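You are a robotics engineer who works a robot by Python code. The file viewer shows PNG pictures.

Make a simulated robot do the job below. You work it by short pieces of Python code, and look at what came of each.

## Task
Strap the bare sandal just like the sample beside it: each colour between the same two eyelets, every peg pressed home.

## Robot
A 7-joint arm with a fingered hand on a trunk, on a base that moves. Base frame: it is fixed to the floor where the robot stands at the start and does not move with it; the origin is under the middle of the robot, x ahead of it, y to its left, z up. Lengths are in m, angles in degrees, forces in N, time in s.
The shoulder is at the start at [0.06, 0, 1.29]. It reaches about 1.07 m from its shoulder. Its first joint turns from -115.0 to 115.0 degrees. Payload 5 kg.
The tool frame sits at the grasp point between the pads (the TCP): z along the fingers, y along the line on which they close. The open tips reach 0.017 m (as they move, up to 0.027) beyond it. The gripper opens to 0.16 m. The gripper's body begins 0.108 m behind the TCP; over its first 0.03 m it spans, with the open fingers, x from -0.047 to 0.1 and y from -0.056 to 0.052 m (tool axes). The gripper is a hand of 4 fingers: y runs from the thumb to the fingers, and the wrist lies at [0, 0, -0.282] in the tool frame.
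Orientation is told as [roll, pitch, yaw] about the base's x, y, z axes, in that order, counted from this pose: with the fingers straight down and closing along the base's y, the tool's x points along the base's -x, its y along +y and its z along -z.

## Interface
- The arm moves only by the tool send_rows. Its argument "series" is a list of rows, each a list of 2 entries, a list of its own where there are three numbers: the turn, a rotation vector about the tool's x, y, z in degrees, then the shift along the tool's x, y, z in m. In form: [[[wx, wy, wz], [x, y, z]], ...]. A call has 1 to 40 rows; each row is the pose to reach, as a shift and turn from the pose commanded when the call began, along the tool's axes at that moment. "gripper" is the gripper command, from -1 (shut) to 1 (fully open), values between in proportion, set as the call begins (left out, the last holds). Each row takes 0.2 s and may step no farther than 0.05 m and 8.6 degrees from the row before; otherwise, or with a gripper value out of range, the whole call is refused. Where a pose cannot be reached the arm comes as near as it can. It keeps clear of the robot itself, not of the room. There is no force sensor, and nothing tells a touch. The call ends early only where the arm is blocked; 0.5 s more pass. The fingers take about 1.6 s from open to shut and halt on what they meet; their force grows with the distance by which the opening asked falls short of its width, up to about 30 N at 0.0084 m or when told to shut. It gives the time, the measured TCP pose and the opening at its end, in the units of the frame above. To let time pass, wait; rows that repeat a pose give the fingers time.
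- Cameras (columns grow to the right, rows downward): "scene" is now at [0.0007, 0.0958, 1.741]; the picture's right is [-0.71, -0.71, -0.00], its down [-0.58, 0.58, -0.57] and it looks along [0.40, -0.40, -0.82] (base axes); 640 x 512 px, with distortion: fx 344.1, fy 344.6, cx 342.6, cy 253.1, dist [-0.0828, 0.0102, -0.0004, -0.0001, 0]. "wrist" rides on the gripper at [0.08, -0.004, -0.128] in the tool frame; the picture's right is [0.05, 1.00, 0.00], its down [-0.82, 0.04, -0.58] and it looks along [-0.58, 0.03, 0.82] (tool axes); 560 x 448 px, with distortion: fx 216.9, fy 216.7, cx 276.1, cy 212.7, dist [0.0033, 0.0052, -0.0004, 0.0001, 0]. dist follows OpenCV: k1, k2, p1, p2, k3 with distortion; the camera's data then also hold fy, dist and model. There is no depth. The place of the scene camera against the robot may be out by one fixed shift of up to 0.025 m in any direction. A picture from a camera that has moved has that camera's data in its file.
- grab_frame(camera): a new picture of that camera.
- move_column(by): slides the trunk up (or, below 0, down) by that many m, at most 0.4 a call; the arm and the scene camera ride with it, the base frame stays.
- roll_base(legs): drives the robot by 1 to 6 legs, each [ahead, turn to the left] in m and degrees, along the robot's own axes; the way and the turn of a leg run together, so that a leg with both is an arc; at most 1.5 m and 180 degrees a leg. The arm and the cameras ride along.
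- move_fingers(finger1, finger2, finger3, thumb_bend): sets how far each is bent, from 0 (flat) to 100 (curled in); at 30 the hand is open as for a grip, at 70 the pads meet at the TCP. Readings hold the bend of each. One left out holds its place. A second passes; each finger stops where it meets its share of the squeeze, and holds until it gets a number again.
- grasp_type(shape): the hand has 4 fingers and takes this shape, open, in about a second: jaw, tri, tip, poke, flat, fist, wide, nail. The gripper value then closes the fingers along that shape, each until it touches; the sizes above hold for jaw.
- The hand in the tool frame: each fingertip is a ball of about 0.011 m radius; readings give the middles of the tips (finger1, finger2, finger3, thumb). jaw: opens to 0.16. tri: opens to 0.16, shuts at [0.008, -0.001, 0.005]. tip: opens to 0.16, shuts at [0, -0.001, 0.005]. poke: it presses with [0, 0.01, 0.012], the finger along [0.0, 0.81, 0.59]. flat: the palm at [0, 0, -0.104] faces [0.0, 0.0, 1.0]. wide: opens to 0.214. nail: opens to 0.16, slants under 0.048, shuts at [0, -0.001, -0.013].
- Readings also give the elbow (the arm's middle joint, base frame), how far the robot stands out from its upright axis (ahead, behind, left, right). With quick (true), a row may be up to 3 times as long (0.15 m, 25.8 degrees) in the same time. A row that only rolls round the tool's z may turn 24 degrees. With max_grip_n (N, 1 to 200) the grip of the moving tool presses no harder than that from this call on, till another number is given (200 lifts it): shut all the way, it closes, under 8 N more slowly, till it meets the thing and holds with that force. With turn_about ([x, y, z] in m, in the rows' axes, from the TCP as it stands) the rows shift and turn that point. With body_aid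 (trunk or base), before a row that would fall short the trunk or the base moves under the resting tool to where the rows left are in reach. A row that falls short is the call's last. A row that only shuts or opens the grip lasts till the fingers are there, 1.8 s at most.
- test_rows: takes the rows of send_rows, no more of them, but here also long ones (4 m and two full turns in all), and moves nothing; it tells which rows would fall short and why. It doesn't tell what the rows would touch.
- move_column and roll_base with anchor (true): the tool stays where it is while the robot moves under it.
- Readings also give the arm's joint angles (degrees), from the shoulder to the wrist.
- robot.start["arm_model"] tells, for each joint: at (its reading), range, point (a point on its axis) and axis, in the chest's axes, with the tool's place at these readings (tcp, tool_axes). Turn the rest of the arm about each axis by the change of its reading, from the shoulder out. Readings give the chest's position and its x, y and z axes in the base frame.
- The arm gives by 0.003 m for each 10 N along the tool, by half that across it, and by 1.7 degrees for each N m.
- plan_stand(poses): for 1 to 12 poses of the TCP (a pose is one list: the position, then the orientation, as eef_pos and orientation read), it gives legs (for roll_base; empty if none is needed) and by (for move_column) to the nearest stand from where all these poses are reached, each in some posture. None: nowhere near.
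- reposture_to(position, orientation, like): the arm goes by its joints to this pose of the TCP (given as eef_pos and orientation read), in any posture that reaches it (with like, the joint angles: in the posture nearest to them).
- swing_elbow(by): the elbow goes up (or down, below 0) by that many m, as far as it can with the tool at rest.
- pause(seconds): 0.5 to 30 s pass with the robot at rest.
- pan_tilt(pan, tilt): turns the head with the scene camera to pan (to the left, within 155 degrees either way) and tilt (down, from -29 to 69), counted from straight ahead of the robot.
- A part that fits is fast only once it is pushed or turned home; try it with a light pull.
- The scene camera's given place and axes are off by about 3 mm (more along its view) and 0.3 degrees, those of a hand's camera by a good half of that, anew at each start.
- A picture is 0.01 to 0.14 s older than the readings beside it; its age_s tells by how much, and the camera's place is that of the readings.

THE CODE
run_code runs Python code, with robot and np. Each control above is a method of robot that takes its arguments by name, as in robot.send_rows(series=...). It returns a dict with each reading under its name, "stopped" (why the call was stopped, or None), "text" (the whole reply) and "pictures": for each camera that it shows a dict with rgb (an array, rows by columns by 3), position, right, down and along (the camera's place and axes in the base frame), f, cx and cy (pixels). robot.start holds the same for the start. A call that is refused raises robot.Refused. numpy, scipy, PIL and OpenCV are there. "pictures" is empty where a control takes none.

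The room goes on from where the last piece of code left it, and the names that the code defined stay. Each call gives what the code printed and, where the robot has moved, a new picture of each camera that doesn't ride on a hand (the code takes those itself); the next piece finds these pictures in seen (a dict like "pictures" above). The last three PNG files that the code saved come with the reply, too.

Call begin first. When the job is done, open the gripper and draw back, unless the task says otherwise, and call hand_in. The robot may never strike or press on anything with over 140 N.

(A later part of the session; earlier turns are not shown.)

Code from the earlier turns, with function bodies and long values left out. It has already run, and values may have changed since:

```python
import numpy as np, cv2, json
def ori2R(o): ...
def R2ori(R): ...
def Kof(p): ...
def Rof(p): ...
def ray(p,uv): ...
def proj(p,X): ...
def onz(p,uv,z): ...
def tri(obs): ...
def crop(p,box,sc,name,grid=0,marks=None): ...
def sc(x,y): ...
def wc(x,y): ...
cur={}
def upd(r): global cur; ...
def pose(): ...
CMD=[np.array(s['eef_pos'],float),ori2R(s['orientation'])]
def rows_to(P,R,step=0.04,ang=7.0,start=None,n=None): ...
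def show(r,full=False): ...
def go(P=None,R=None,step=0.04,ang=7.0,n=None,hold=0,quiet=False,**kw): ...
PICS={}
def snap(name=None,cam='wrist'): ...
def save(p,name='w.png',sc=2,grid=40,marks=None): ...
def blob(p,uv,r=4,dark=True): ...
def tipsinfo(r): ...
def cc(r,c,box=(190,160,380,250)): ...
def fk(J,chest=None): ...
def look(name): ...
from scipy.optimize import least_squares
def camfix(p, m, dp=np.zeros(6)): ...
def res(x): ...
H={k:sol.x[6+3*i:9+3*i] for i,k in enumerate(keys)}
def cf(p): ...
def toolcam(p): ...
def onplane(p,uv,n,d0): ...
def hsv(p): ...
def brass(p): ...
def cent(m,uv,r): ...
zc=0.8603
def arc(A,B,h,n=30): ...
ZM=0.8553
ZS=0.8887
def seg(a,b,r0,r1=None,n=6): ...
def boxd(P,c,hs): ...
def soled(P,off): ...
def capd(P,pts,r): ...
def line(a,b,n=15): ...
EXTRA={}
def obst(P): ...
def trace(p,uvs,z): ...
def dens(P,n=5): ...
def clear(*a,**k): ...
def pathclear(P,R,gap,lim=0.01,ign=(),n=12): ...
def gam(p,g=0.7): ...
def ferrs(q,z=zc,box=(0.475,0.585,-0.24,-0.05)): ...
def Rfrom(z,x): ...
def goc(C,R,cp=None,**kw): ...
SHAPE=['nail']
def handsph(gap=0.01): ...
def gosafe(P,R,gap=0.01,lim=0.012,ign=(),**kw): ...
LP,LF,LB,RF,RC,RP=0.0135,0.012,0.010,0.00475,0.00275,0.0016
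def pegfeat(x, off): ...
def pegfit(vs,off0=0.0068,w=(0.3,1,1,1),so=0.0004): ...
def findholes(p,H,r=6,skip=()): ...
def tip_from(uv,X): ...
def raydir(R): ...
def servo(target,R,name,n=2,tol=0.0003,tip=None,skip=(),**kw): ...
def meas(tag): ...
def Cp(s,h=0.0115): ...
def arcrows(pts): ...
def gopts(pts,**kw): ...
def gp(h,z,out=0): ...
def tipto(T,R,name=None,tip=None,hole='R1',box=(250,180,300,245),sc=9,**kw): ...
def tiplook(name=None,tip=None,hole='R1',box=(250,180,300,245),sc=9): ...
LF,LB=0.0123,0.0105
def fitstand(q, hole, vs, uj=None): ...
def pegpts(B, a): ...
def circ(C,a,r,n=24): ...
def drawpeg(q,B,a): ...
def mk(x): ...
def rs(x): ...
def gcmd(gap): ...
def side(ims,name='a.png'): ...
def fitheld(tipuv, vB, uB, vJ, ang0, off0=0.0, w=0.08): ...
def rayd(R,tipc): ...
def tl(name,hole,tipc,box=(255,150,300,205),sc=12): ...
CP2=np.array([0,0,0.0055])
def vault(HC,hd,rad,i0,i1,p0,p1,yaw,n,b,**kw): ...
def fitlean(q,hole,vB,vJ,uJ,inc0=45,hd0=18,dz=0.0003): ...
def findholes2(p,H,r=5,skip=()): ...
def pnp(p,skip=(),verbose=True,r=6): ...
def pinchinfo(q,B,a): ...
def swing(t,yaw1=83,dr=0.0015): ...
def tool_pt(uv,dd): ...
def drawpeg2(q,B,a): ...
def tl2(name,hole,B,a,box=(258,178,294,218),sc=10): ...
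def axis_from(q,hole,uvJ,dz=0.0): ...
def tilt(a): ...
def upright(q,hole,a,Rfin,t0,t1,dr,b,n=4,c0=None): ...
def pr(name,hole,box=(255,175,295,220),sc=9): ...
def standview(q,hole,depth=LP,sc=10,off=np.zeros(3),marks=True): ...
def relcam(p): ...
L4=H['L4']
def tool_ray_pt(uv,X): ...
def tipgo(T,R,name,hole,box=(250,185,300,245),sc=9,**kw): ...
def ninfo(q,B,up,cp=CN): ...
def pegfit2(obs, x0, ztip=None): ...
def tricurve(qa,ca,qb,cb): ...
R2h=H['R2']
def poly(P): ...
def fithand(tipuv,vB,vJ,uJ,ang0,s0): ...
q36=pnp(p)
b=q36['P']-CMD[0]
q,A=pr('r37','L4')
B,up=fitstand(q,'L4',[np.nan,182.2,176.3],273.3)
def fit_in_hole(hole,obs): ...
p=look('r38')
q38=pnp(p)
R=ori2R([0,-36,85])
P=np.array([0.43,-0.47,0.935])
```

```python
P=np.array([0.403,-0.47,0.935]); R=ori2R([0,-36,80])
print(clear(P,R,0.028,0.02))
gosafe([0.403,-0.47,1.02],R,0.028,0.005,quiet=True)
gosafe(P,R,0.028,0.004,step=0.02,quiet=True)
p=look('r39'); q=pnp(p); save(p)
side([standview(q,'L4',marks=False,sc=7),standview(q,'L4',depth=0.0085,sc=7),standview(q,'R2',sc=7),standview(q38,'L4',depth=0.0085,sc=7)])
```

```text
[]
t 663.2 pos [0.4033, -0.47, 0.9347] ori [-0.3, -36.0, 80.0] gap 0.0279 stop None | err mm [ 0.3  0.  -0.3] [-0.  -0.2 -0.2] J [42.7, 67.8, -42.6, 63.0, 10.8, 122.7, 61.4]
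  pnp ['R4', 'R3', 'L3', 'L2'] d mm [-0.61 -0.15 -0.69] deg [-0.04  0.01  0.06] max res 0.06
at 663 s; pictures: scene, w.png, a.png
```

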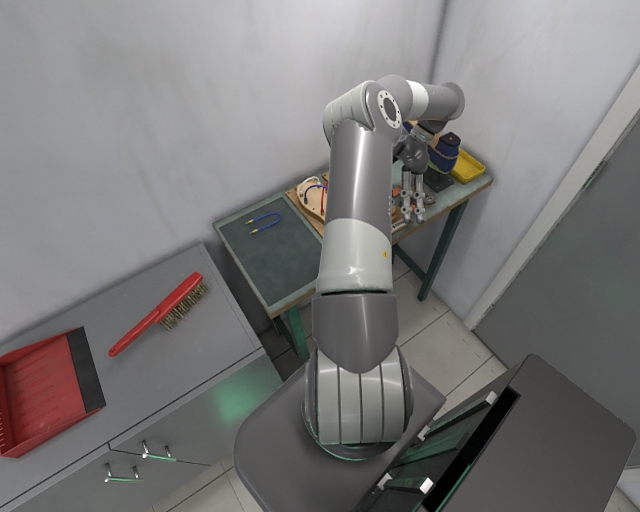

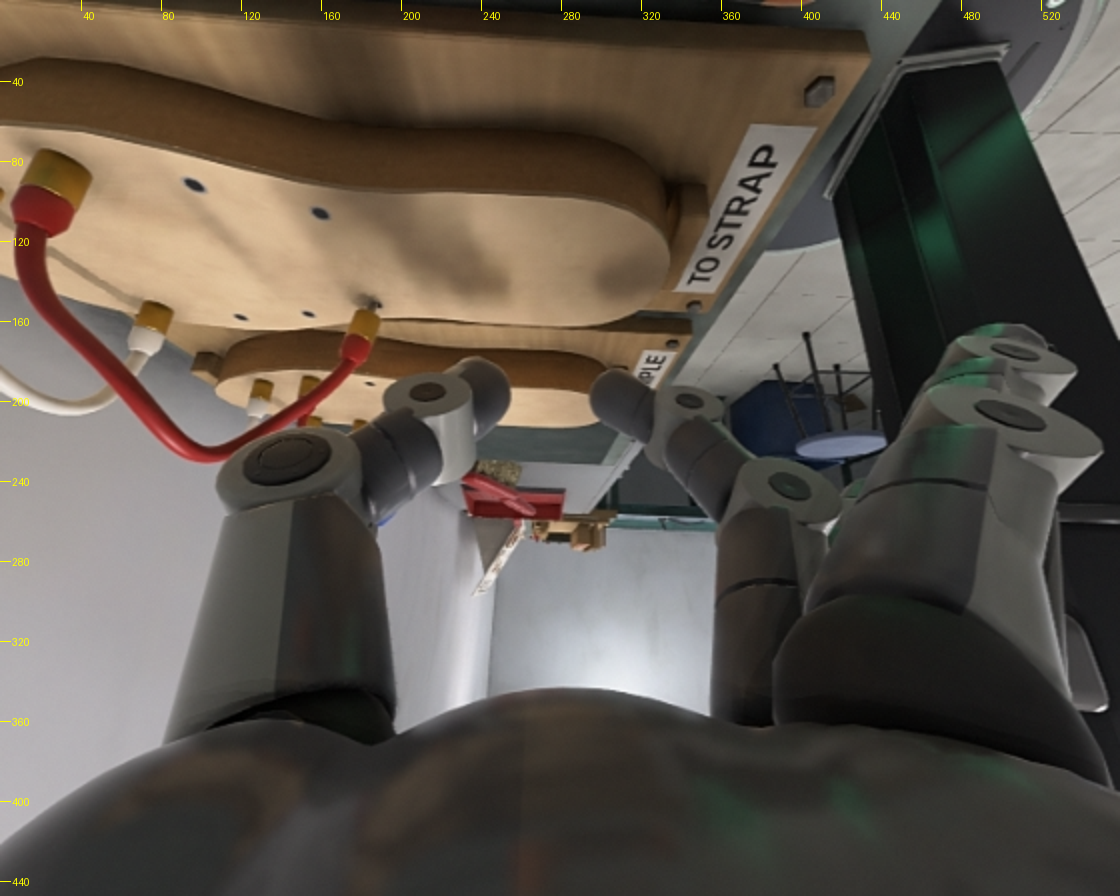

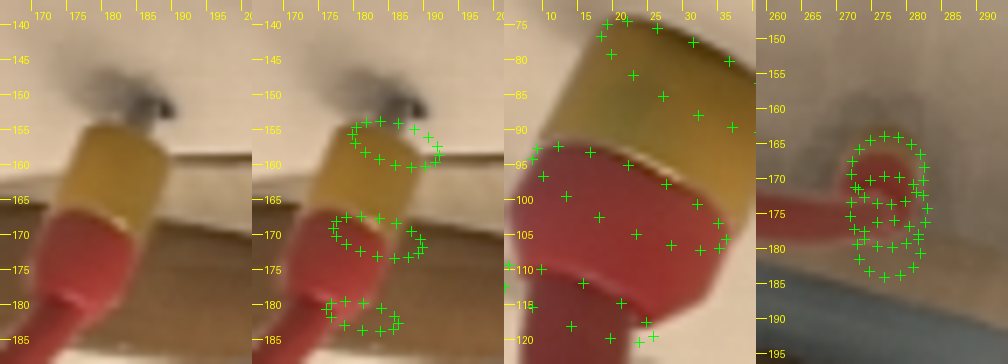

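```python
q37=pnp(PICS['r37']); q39=q
PB,Pa=pegfit2([(q39,0,[183.3,157.6],1),(q39,LF,[179.5,170.3],1),(q39,0.0225,[175.3,181.8],.5),(q37,0,[274.3,181.7],1),(q37,LF,[273.3,187.8],1),(q37,0.0225,[272.3,193],.5)],[*(L4+[0,0,0.005]),0,0])
print((PB-L4)*1e3)
gosafe([0.403,-0.47,1.02],CMD[1],0.028,0.004,quiet=True)
Rf=ori2R([0,0,100]); Rp=tilt(Pa)@Rf; C=PB+Pa*0.0172; b=np.array([-0.0005,-0.0016,-0.0005])
print(clear(C-Rp@CP2,Rp,0.018,0.012))
gosafe(C+[0.003,0,0.09]-Rp@CP2-b,Rp,0.028,0.004,quiet=True)
go(C+[0.002,0,0.025]-Rp@CP2-b,Rp,step=0.012,quiet=True)
go(C-Rp@CP2-b,Rp,step=0.008,hold=1,quiet=True,gripper=-0.78)
p=look('r40'); q=pnp(p); pinchinfo(q,PB,Pa)
side([crop(gam(q,0.7),(257,172,293,212),14,None,grid=5),crop(gam(q,0.7),(257,172,293,212),14,None,grid=5,marks=drawpeg2(q,PB,Pa))])
```

```text
pnp ['R4', 'R3', 'L2'] d mm [-0.24 -1.28 -0.45] deg [ 0.06 -0.08  0.1 ] max res 0.21
  B [ 0.4784 -0.4706  0.8951] lean 6.4 toward -59.0 res [-0.6 -0.9 -2.  -1.  -0.5 -1.1  0.6  1.2  1.   1.4  0.8  1.4]
[ 1.13947438 -2.257881    6.43810122]
[(3.3, 'f2', 'red'), (5.8, 'th', 'red'), (11.2, 'th', 'sole')]
t 669.7 pos [0.4816, -0.472, 0.9177] ori [2.4, -6.1, 99.9] gap 0.0175 stop None | err mm [ 1.4 -0.9 -0.5] [0.1 0.2 0. ] J [19.3, 63.2, -52.3, 76.0, 24.3, 84.6, 69.3]
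  pnp ['R4', 'R3', 'L3', 'L2'] d mm [-0.75 -0.06 -0.44] deg [0.01 0.03 0.06] max res 0.13
  s 17.0 off [-0.1  0.2  0. ] h 23.3 bias [-0.6 -1.4 -0.7]
at 670 s; pictures: scene, a.png
```

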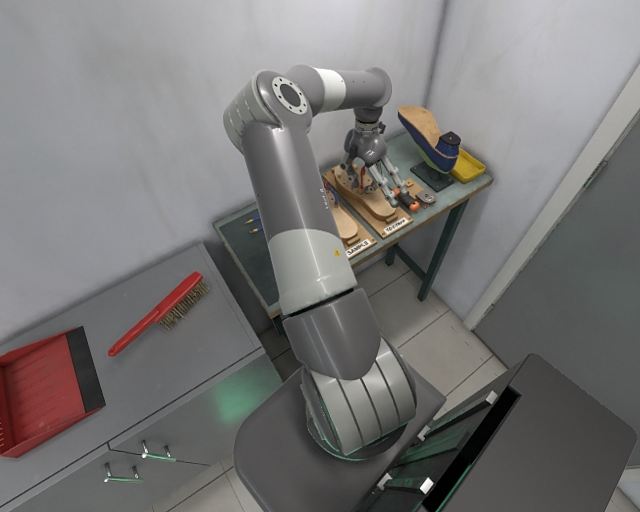

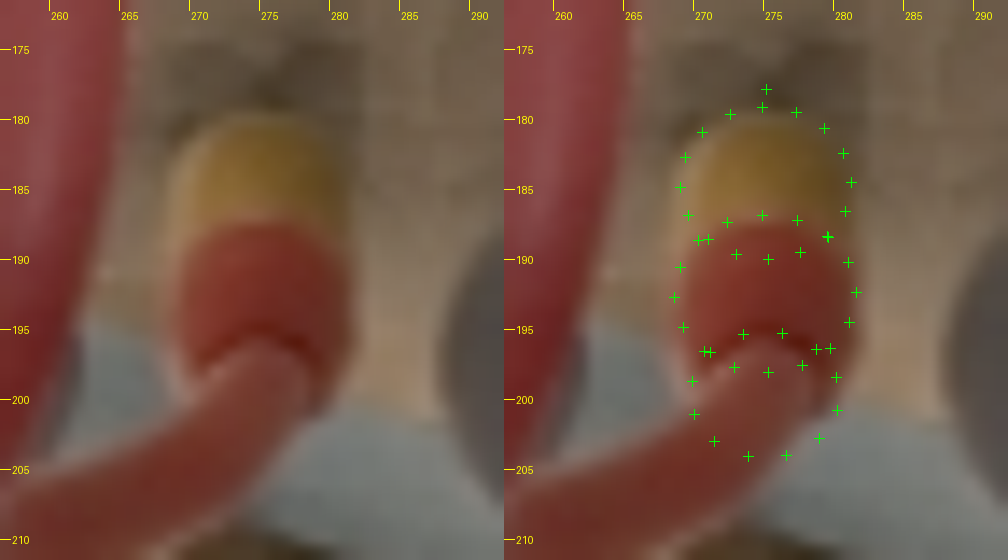

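```python
go(hold=3,gripper=-1,max_grip_n=8,quiet=True); go(hold=4,max_grip_n=200,quiet=True)
b=q['P']-CMD[0]
go(L4+[0,0,0.0228]-Rf@CP2-b,Rf,n=3,quiet=True)
R=ori2R([0,0,138]); b2=np.array([-0.0002,-0.0013,-0.0005])
go(L4+[0,0,0.022]-R@CP2-b2,R,ang=5,hold=1,quiet=True)
q,A=pr('r41','L4'); save(q); side([standview(q,'L4',sc=10,marks=False),standview(q,'L4',sc=10,depth=0.0085)])
```

```text
t 676.2 pos [0.4779, -0.4682, 0.9169] ori [0.1, 0.1, 138.1] gap 0.0064 stop None | err mm [ 0.4 -1.2  0.2] [-0.1 -0.   0.1] J [19.1, 55.5, -45.3, 85.5, 25.2, 67.6, 37.6]
  pnp ['L3', 'L2'] d mm [-0.32 -0.55 -0.11] deg [-0.01  0.03 -0.07] max res 0.04
pinch-hole [-0.4 -0.8 22.5] bias [-0.6 -2.  -0. ] gap 0.0064 [27.0, 69.0, 27.0, 68.0]
at 676 s; pictures: scene, w.png, a.png
```

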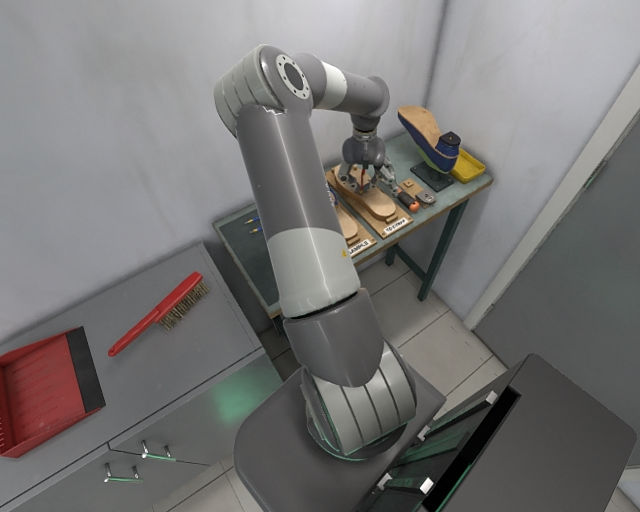

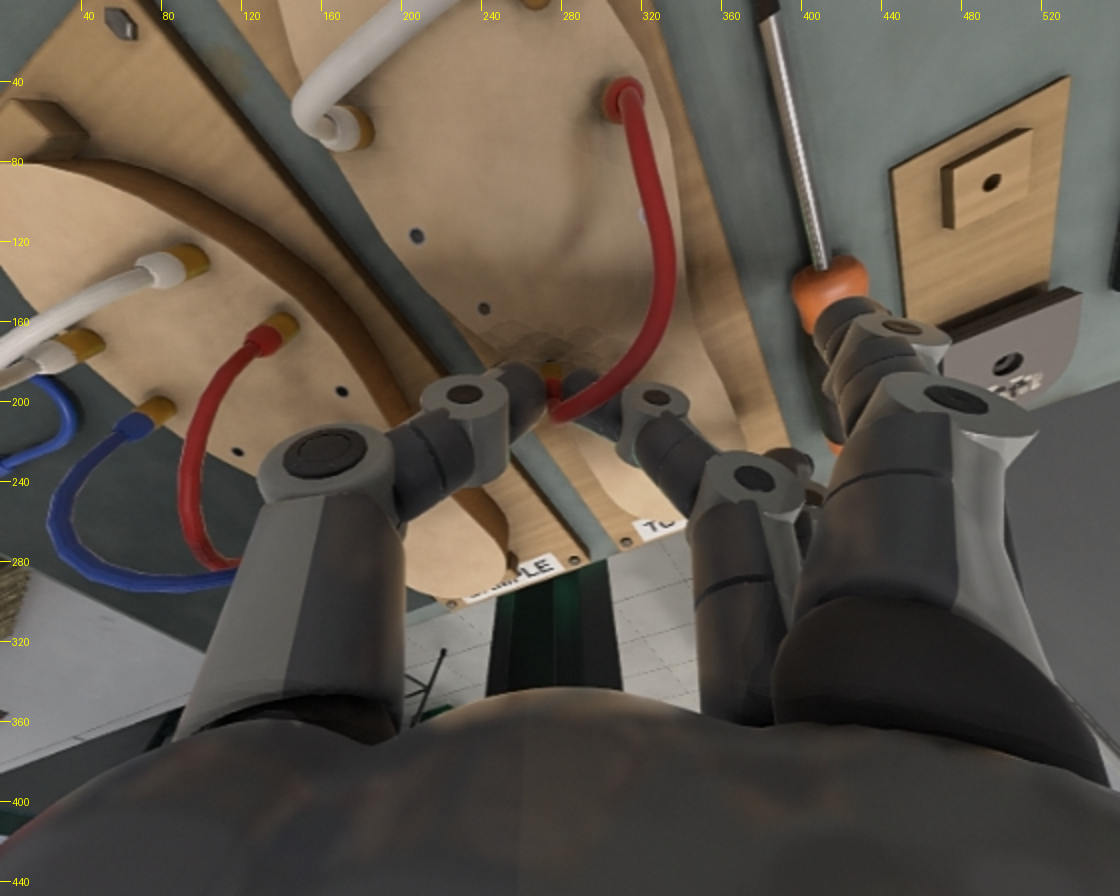

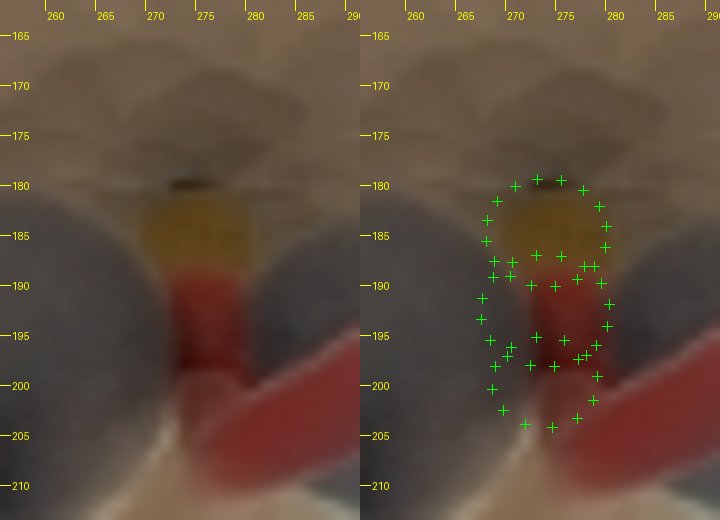

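```python
R=ori2R([0,0,120]); b2=np.array([-0.0005,-0.0018,-0.0005])
go(L4+[0,0,0.0215]-R@CP2-b2,R,ang=5,hold=1,quiet=True)
go(CMD[0]+[0,0,-0.006],step=0.0015,hold=1,quiet=True)
q,A=pr('r42','L4'); save(q); ims=[standview(q,'L4',sc=7)]
for i,d in enumerate((0.003,0.002,0.002)):
    go(CMD[0]+[0,0,-d],step=0.001,hold=1,quiet=True)
    q,A=pr('r43_%d'%i,'L4'); ims.append(standview(q,'L4',sc=7))
    if (q['P']+q['R']@CP2)[2]-ZS<0.0148: break
side(ims)
```

```text
t 679.1 pos [0.4776, -0.4672, 0.9144] ori [0.1, 0.2, 119.9] gap 0.0069 stop None | err mm [-0.2 -0.7  4.2] [-0.2 -0.  -0.1] J [16.8, 57.8, -49.3, 85.4, 28.9, 69.6, 52.9]
  pnp ['R4', 'L3', 'L2'] d mm [ 0.06 -0.73 -0.91] deg [-0.01  0.   -0.05] max res 0.17
pinch-hole [-0.1 -0.6 19.3] bias [-0.6 -2.3  3.3] gap 0.0069 [27.0, 69.0, 27.0, 68.0]
t 680.8 pos [0.4781, -0.4677, 0.9128] ori [0.2, 0.2, 119.9] gap 0.007 stop None | err mm [ 0.3 -1.2  5.6] [-0.3  0.1 -0.1] J [16.9, 58.0, -49.2, 85.4, 29.1, 69.4, 52.9]
  pnp ['R4', 'L3', 'L2'] d mm [-0.03 -0.34 -0.75] deg [-0.01 -0.01 -0.03] max res 0.16
pinch-hole [ 0.3 -0.7 17.8] bias [-0.2 -2.4  4.8] gap 0.007 [27.0, 69.0, 27.0, 68.0]
t 682.6 pos [0.4796, -0.4681, 0.9104] ori [0.1, 0.2, 119.9] gap 0.007 stop None | err mm [ 1.8 -1.6  5.2] [-0.2 -0.  -0.1] J [17.0, 58.1, -49.1, 85.5, 29.3, 69.2, 52.9]
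  pnp ['R4', 'L3', 'L2'] d mm [-1.74  0.35 -0.81] deg [-0.01  0.02 -0.05] max res 0.12
pinch-hole [ 0.1 -0.4 15.4] bias [-0.4 -2.2  4.4] gap 0.007 [27.0, 69.0, 27.0, 68.0]
t 684.1 pos [0.4789, -0.4668, 0.9085] ori [0.1, 0.2, 119.9] gap 0.007 stop None | err mm [ 1.1 -0.3  5.3] [-0.2 -0.  -0.1] J [16.9, 58.3, -49.0, 85.5, 29.5, 69.0, 52.9]
  pnp ['R4', 'L3', 'L2'] d mm [-1.   -0.69 -0.66] deg [-0.    0.02 -0.07] max res 0.14
pinch-hole [ 0.1 -0.1 13.6] bias [-0.4 -1.9  4.6] gap 0.007 [27.0, 69.0, 27.0, 68.0]
at 684 s; pictures: scene, w.png, a.png
```

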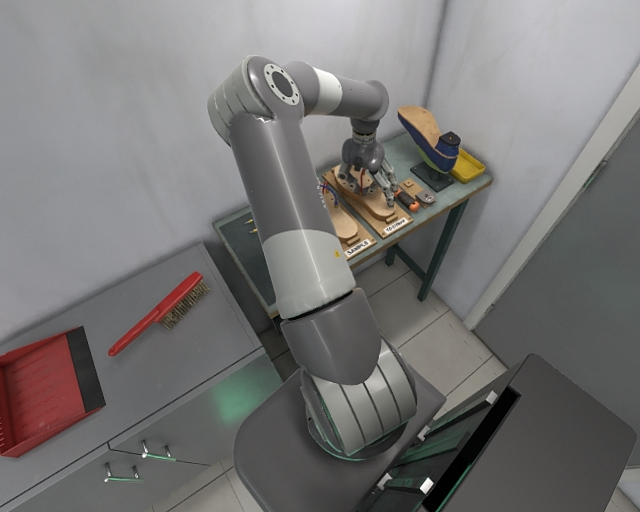

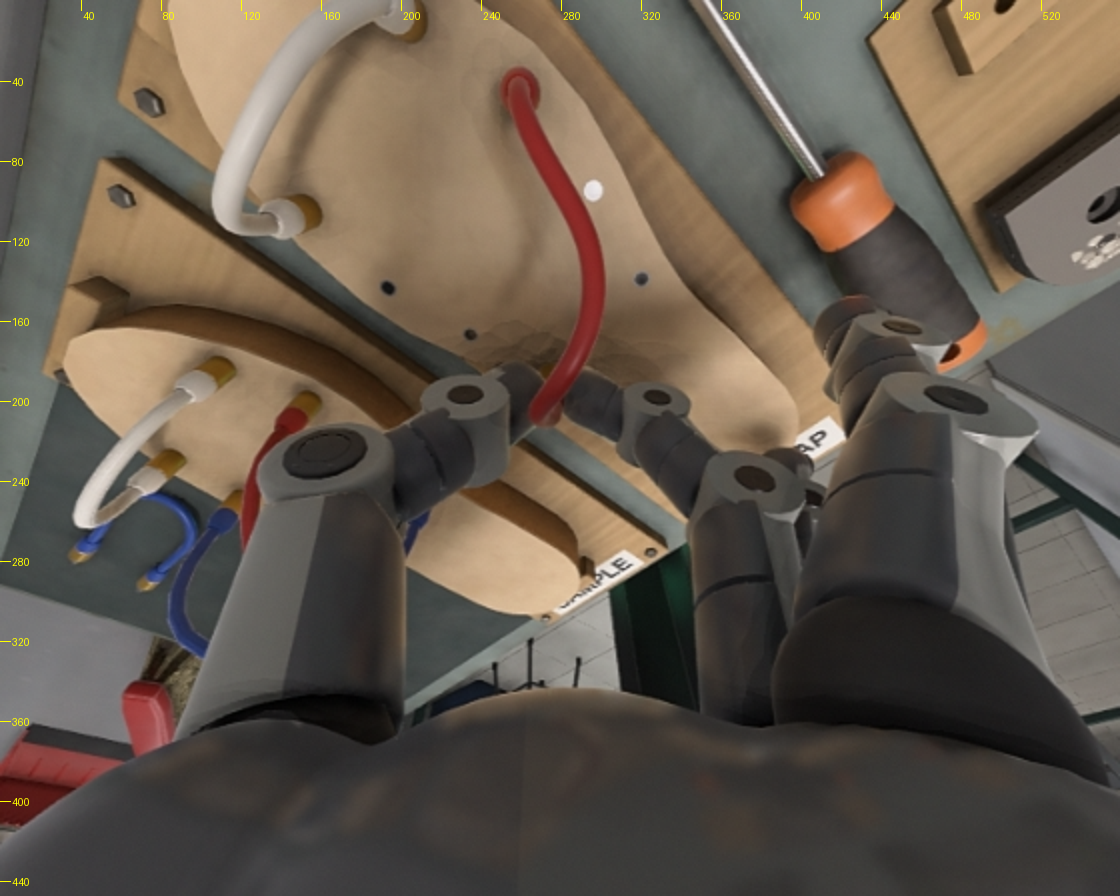

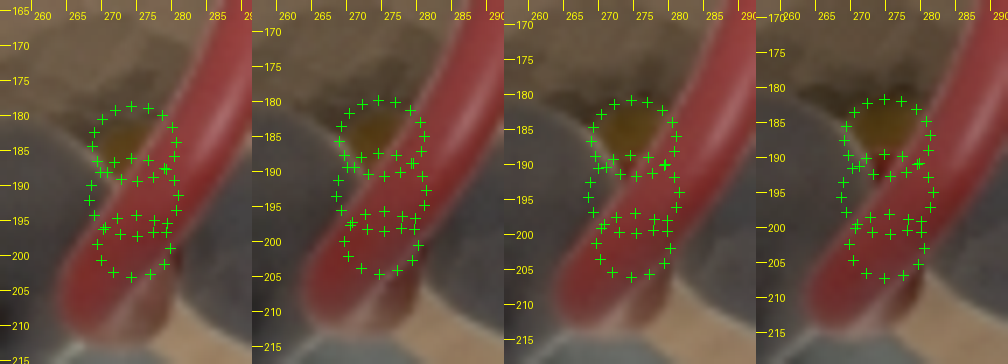

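```python
go(CMD[0]+[0,0,0.0052],step=0.002,quiet=True); go(hold=3,gripper=-0.8,max_grip_n=200,quiet=True)
R=ori2R([0,0,128])
go(L4+[0,0,0.0235]-R@CP2-b2,R,n=3,hold=1,quiet=True)
q,A=pr('r44','L4'); side([standview(q,'L4',marks=False),standview(q,'L4'),standview(q,'L4',depth=0.0095)])
```

```text
t 687.9 pos [0.4778, -0.4661, 0.9178] ori [0.2, 0.1, 127.8] gap 0.0163 stop None | err mm [ 0.   0.4 -0.4] [-0.2  0.1 -0.2] J [17.8, 56.4, -47.4, 85.5, 27.0, 68.8, 46.2]
  pnp ['R4', 'L3', 'L2'] d mm [ 0.42 -0.76 -1.06] deg [-0.   -0.01  0.09] max res 0.06
pinch-hole [ 0.4  0.3 22.7] bias [-0.1 -1.5 -1.3] gap 0.0163 [3.0, 66.0, 2.0, 66.0]
at 688 s; pictures: scene, a.png
```

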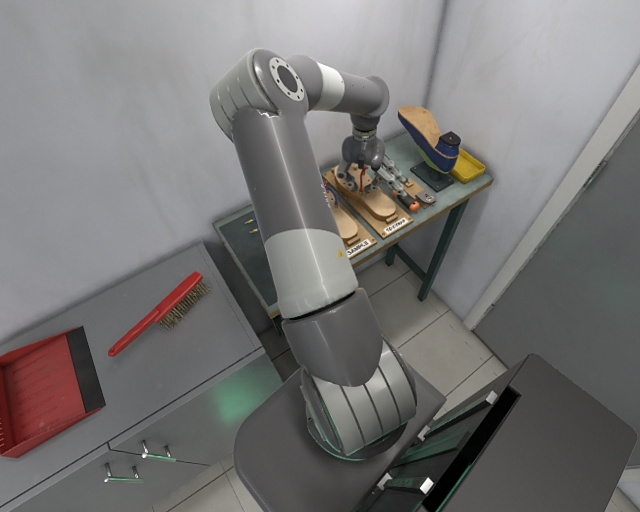

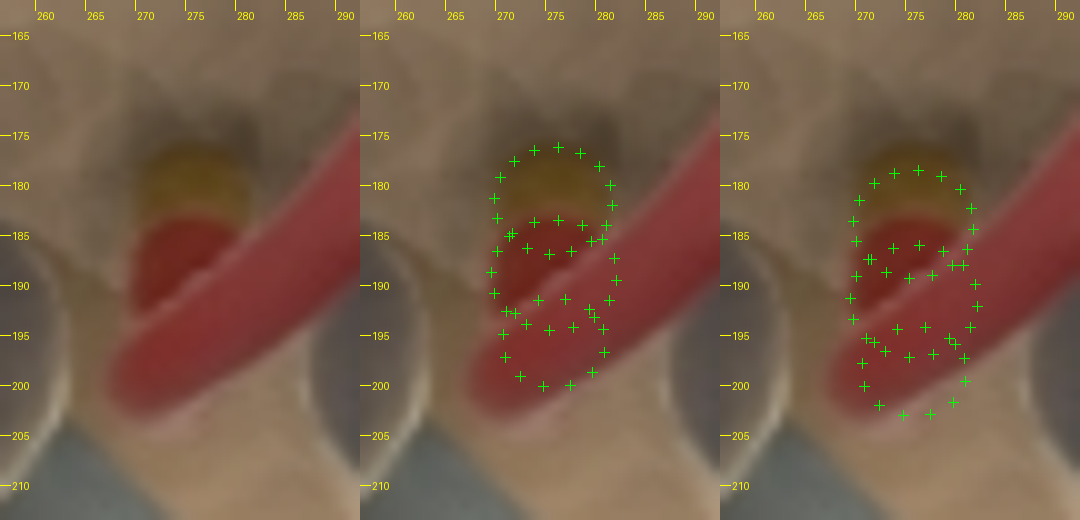

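```python
b=q['P']-CMD[0]
go(L4+[0,0,0.0205]-R@CP2-b,R,hold=1,quiet=True)
go(hold=3,gripper=-1,max_grip_n=8,quiet=True); go(hold=4,max_grip_n=200,quiet=True)
q,A=pr('r45','L4'); ims=[standview(q,'L4',sc=7)]
for i,d in enumerate((0.006,0.004)):
    go(CMD[0]+[0,0,-d],step=0.0015,hold=1,quiet=True)
    q,A=pr('r46_%d'%i,'L4'); ims.append(standview(q,'L4',sc=7))
dz=(q['P']-CMD[0])[2]+0.0007
go(CMD[0]+[0,0,dz],step=0.002,quiet=True); go(hold=3,gripper=-0.68,max_grip_n=200,quiet=True)
go(CMD[0]+[0,0,0.02],step=0.01,quiet=True); go(CMD[0]+[0,0,0.085],step=0.02,quiet=True)
p=look('r47'); q47=pnp(p)
P=np.array([0.403,-0.47,0.935]); R=ori2R([0,-36,80])
gosafe([0.403,-0.47,1.02],R,0.028,0.005,quiet=True)
gosafe(P,R,0.028,0.004,step=0.02,quiet=True)
p=look('r48'); q=pnp(p); save(p)
side(ims+[standview(q,'L4',sc=7)])
crop(gam(q47,0.8),(200,20,360,180),6,'b.png',grid=10)
```

```text
t 692.2 pos [0.4781, -0.4675, 0.9165] ori [0.2, 0.1, 127.8] gap 0.0018 stop None | err mm [ 0.8 -0.7  0.5] [-0.2  0.1 -0.2] J [17.9, 56.5, -47.3, 85.6, 27.1, 68.6, 46.1]
  pnp ['R4', 'L3', 'L2'] d mm [-0.52 -0.4  -0.88] deg [ 0.04 -0.01  0.11] max res 0.11
pinch-hole [-0.6 -0.2 21.2] bias [-0.6 -1.6 -0.6] gap 0.0018 [11.0, 69.0, 12.0, 70.0]
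t 694.5 pos [0.4795, -0.4666, 0.9143] ori [0.1, 0.3, 127.8] gap 0.0031 stop None | err mm [2.2 0.2 4.3] [-0.3 -0.1 -0.2] J [18.1, 56.7, -47.2, 85.5, 27.4, 68.3, 46.2]
  pnp ['R4', 'L3', 'L2'] d mm [-1.88 -1.33 -0.36] deg [ 0.02 -0.01  0.06] max res 0.11
pinch-hole [-0.1 -0.6 19.7] bias [-0.2 -2.   4. ] gap 0.0031 [16.0, 69.0, 17.0, 69.0]
t 696.4 pos [0.4793, -0.4676, 0.9138] ori [0.0, 0.4, 127.8] gap 0.0036 stop None | err mm [ 2.  -0.8  7.8] [-0.3 -0.2 -0.2] J [18.0, 56.7, -47.1, 85.7, 27.6, 68.0, 46.1]
  pnp ['R4', 'L3', 'L2'] d mm [-1.77 -0.08 -0.44] deg [ 0.03 -0.    0.04] max res 0.11
pinch-hole [-0.2 -0.3 19.2] bias [-0.3 -1.7  7.4] gap 0.0036 [26.0, 70.0, 26.0, 69.0]
t 702.5 pos [0.4788, -0.4666, 1.0201] ori [0.2, 0.1, 127.9] gap 0.0263 stop None | err mm [1.5 0.2 1. ] [-0.2  0.1 -0.1] J [15.6, 49.3, -52.4, 83.1, 17.8, 79.7, 45.6]
  pnp ['R4', 'L3', 'L2'] d mm [ 0.25 -0.24 -1.15] deg [-0.01 -0.01  0.  ] max res 0.04
t 706.7 pos [0.4039, -0.4701, 0.9344] ori [-0.1, -35.8, 80.2] gap 0.0263 stop None | err mm [ 0.9 -0.1 -0.6] [-0.2 -0.   0.1] J [41.5, 68.6, -45.3, 63.2, 11.7, 124.4, 59.4]
  pnp ['R4', 'R3', 'L3', 'L2'] d mm [-1.15  0.27 -0.03] deg [ 0.01 -0.05 -0.08] max res 0.07
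at 707 s; pictures: scene, w.png, a.png, b.png
```

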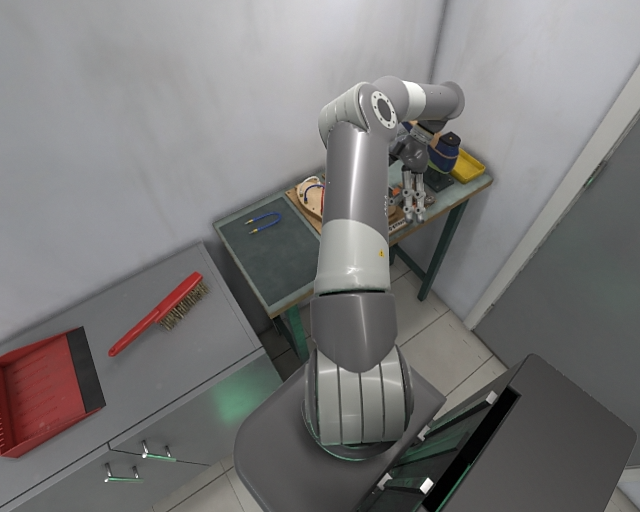

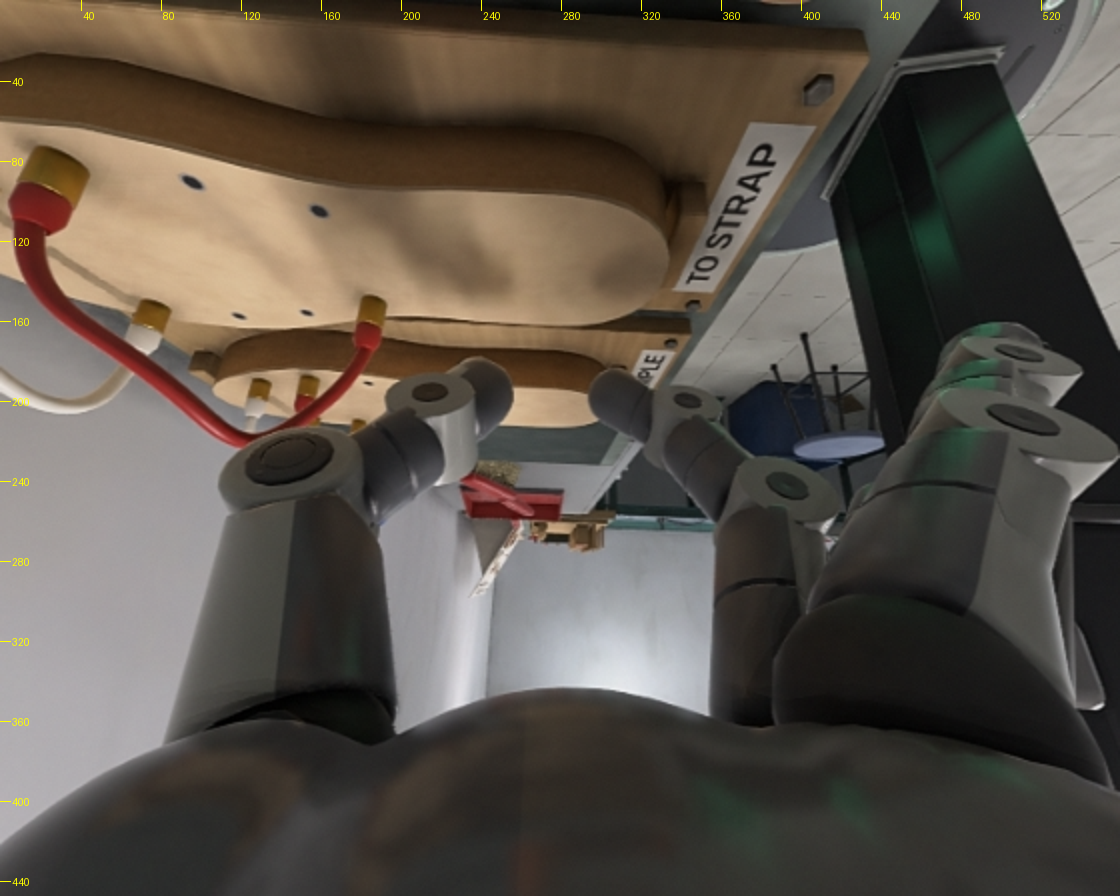

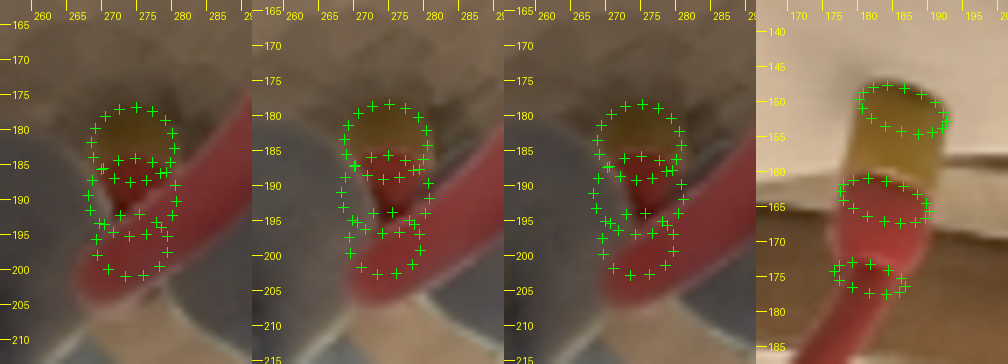

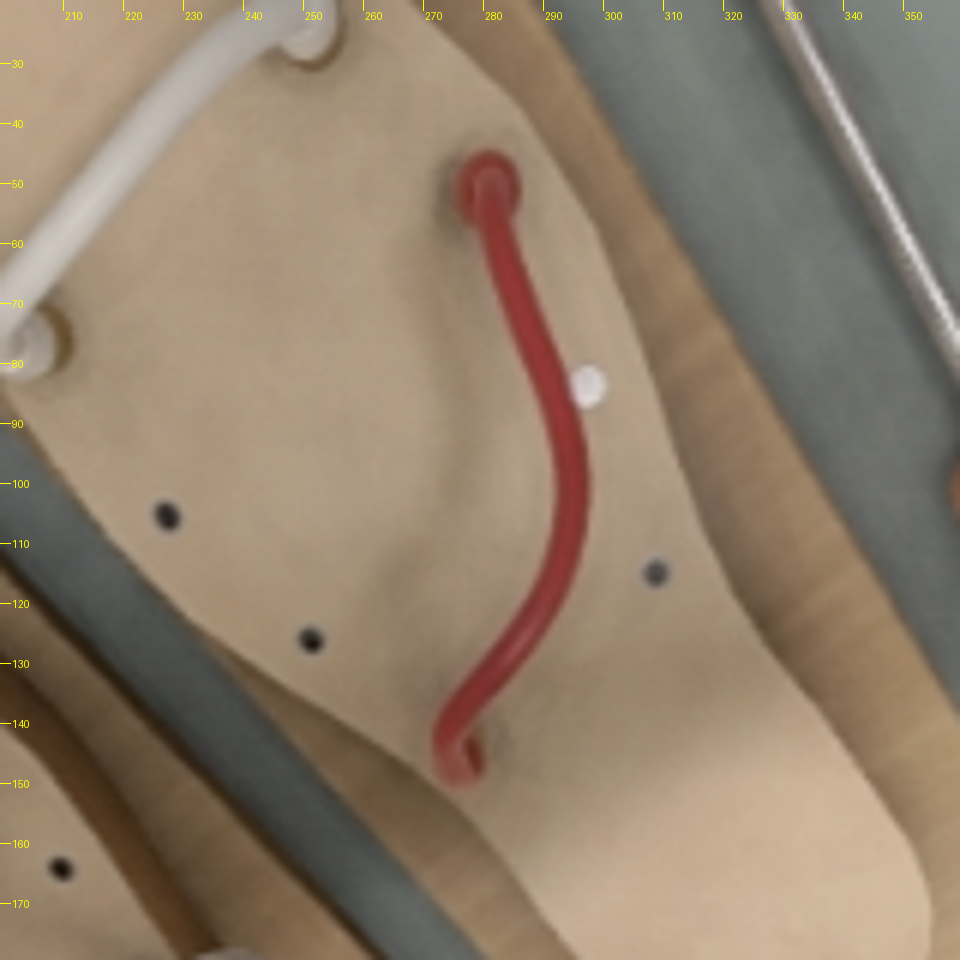

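```python
q48=q
redc=tricurve(q47,[(281,55),(285,68),(291,83),(295,100),(292,117),(284,130),(275,140)],q48,[(15,118),(22,145),(40,163),(70,185),(100,208),(122,219),(145,210),(165,192),(180,176)])
print(redc.round(4))
EXTRA['red']=(poly(np.vstack([R2h+[0,0,0.004],R2h+[0,0,0.022],redc,L4+[0,0,0.024],L4+[0,0,0.004]])),0.004)
gosafe([0.403,-0.47,1.04],CMD[1],0.028,0.004,quiet=True)
gosafe([0.50,-0.30,1.06],[0,0,76],0.028,0.01,quiet=True)
gosafe([0.56,-0.18,1.02],[0,0,74],0.028,0.01,quiet=True,ign=('cab',))
r=upd(robot.grasp_type(shape='nail')); SHAPE[0]='nail'
go(hold=12,gripper=-0.77,max_grip_n=200,quiet=True); r=upd(robot.pause(seconds=1.0)); tipsinfo(cur)
Bn=np.array([0.6097,-0.1705,zc]); pin=np.array([np.cos(np.radians(74)),np.sin(np.radians(74)),0]); C=Bn-pin*0.0058
print(pathclear([C[0],C[1],0.856],[0,0,74],0.019,0.02,ign=('cab','bench')))
go([C[0],C[1],0.93],quiet=True); go([C[0],C[1],0.878],step=0.012,quiet=True,hold=1)
p=look('b0'); save(p); crop(gam(p,0.8),(205,150,305,225),10,'a.png',grid=5)
```

```text
[[ 0.5284 -0.5341  0.918 ]
 [ 0.5203 -0.5295  0.9314]
 [ 0.5101 -0.5252  0.9396]
 [ 0.5    -0.5186  0.9473]
 [ 0.4941 -0.5081  0.9537]
 [ 0.4925 -0.4963  0.9555]
 [ 0.491  -0.4828  0.9458]]
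nail gap 0.0183 bend [1.0, 71.0, 5.0, 56.0] [[0.0301, 0.1251, -0.0144], [0.0009, 0.0201, -0.0123], [-0.0292, 0.1194, -0.0101], [-0.0001, -0.0224, -0.014]]
{}
t 721.3 pos [0.6091, -0.1761, 0.8778] ori [0.2, 0.2, 74.0] gap 0.0183 stop None | err mm [ 1.  -0.  -0.2] [-0.1  0.2 -0. ] J [-27.7, 73.6, -70.8, 96.7, 51.0, 82.4, 109.1]
at 721 s; pictures: scene, w.png, a.png
```

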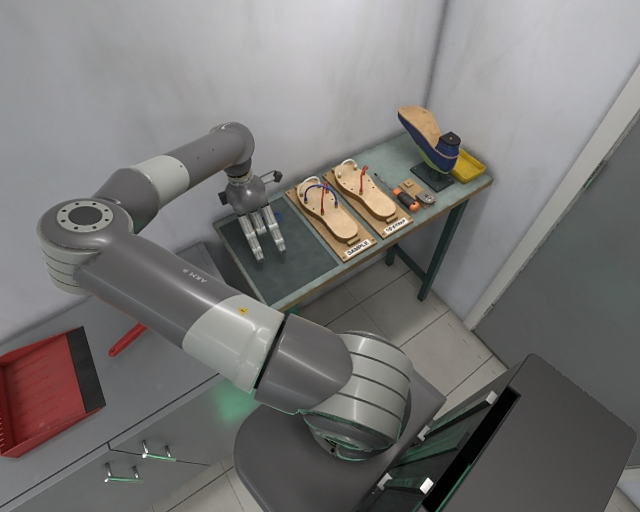

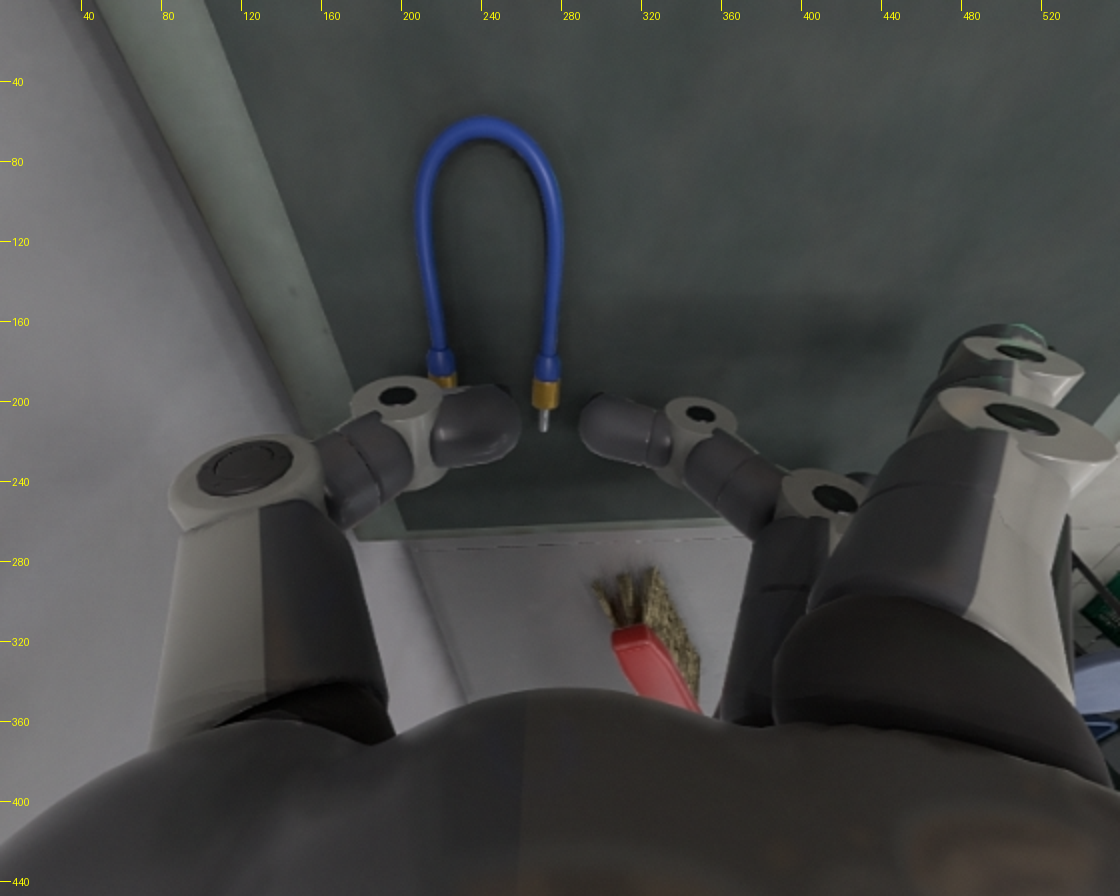

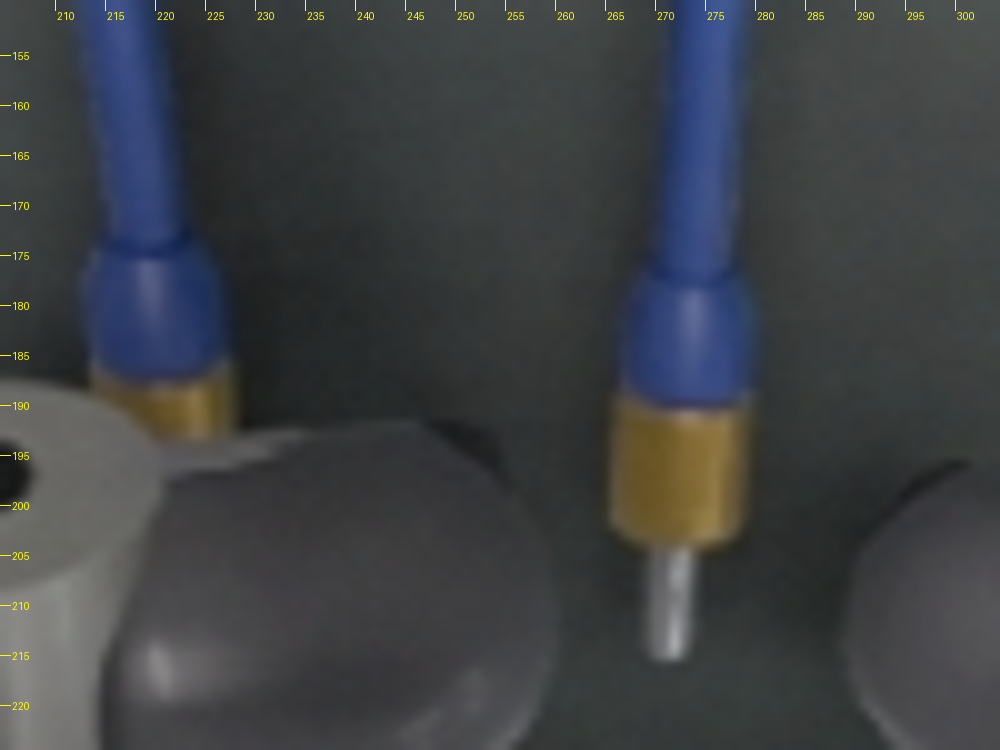

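```python
qr=relcam(p)
Jt=onz(qr,(272.8,190.5),zc+RF); T=onz(qr,(271.3,213.4),zc); J2=onz(qr,(220.3,188.0),zc+RF); ap=onz(qr,(242,58),ZM+0.003)
rel=qr['R'].T@(Jt-qr['P']); print('rel',rel*1e3,'heading',np.degrees(np.arctan2(*(T-Jt)[1::-1])),'other',qr['R'].T@(J2-Jt)*1e3,'apex',qr['R'].T@(ap-Jt)*1e3)
tgt=CMD[0]+CMD[1]@np.array([rel[0]-0.0003,rel[1]+0.0022,0]); tgt[2]=0.8553
go([tgt[0],tgt[1],0.868],quiet=True)
go(tgt,step=0.005,quiet=True); print(cur['eef_pos'],tgt)
go(hold=4,gripper=-1,max_grip_n=5,quiet=True); print(cur['finger_gap'],cur['bend'],cur['eef_pos'])
p0=snap('b1')
go(CMD[0]+[0,0,0.032],step=0.008,hold=1)
p=look('b2'); tipsinfo(cur)
side([crop(gam(p0,0.8),(205,150,305,245),5.5,None,grid=10),crop(gam(p,0.8),(205,150,305,245),5.5,None,grid=10)]); save(p)
```

```text
rel [ 0.36756593 -1.82954224 12.87      ] heading 73.43297777799343 other [  0.04981837 -38.77566247   0.        ] apex [ 79.05540112 -20.65156326   6.75      ]
[0.6085, -0.1764, 0.8557] [ 0.60772657 -0.17603815  0.8553    ]
0.0014 [14.0, 74.0, 12.0, 60.0] [0.6081, -0.1759, 0.8553]
t 726.8 pos [0.608, -0.1756, 0.887] ori [-0.1, 0.2, 73.9] gap 0.0013 stop None | err mm [ 0.3  0.4 -0.3] [-0.2 -0.  -0.1] J [-28.0, 72.7, -71.5, 96.9, 49.9, 83.3, 108.9]
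t 727.8 pos [0.608, -0.1758, 0.8871] ori [-0.1, 0.2, 73.9] gap 0.0013 stop None | err mm [ 0.3  0.2 -0.2] [-0.2 -0.  -0.1] J [-28.0, 72.7, -71.5, 96.9, 49.9, 83.3, 109.0]
nail gap 0.0013 bend [22.0, 74.0, 12.0, 60.0] [[0.0298, 0.0998, 0.0015], [0.0008, 0.0099, -0.0114], [-0.0296, 0.1112, -0.0028], [-0.0003, -0.0155, -0.0119]]
at 728 s; pictures: scene, a.png, w.png
```

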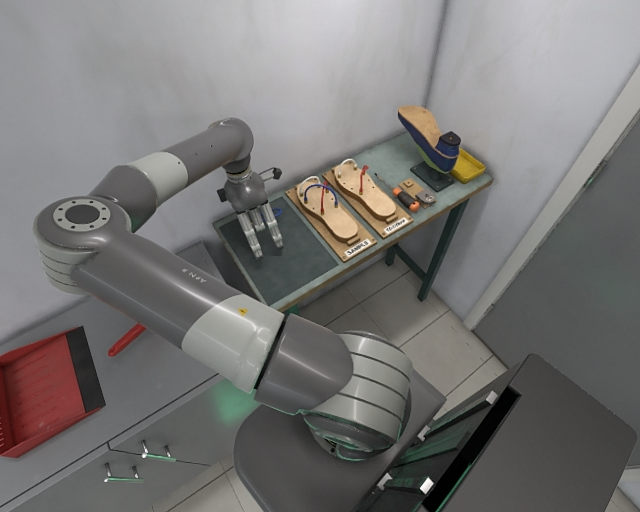

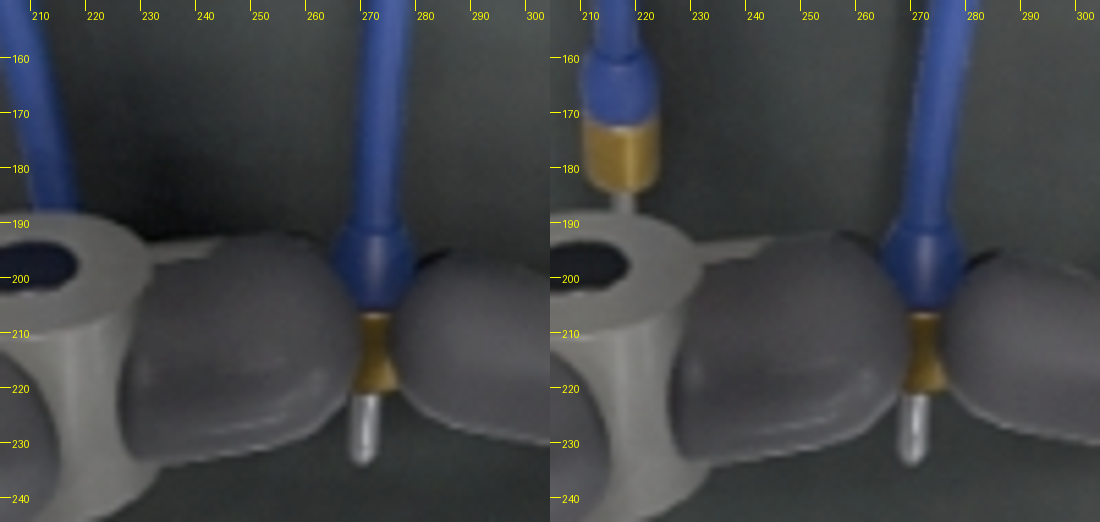

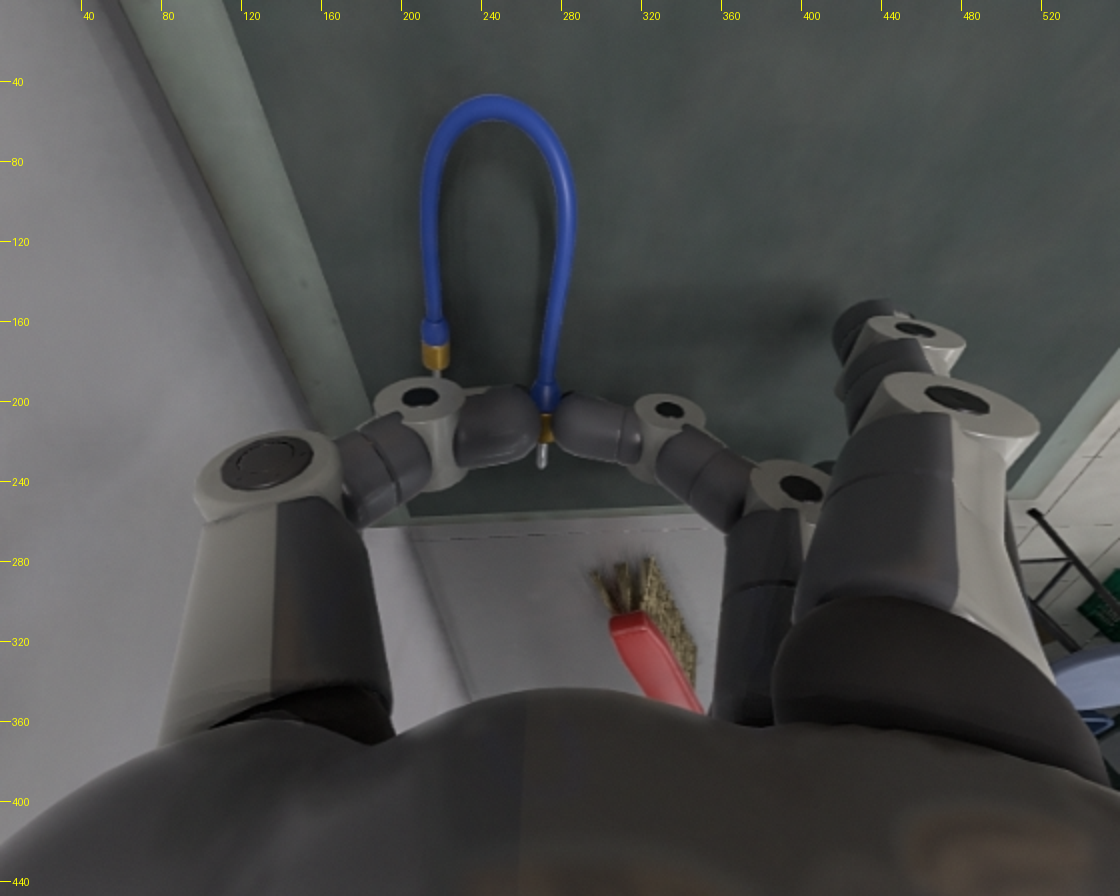

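```python
c0=cf(PICS['r0']); E=np.array([onz(c0,uv,0.863) for uv in ((270,226),(320,242.5),(372,259.5))]); print(E)
crop(PICS['r0'],(230,200,400,290),6,'a.png',grid=10,marks=[(270,226),(320,242.5),(372,259.5)])
go(CMD[0]+[0,0,0.05],step=0.012,hold=1,quiet=True)
p=look('b3'); save(p)
```

```text
[[ 0.43311639 -0.28431153  0.863     ]
 [ 0.49787331 -0.29606283  0.863     ]
 [ 0.57371714 -0.30957757  0.863     ]]
t 730.1 pos [0.6081, -0.177, 0.9376] ori [-0.1, 0.2, 73.9] gap 0.0013 stop None | err mm [ 0.4 -1.   0.3] [-0.2 -0.  -0.1] J [-28.8, 68.2, -74.3, 96.8, 43.8, 86.5, 109.3]
at 730 s; pictures: scene, a.png, w.png
```

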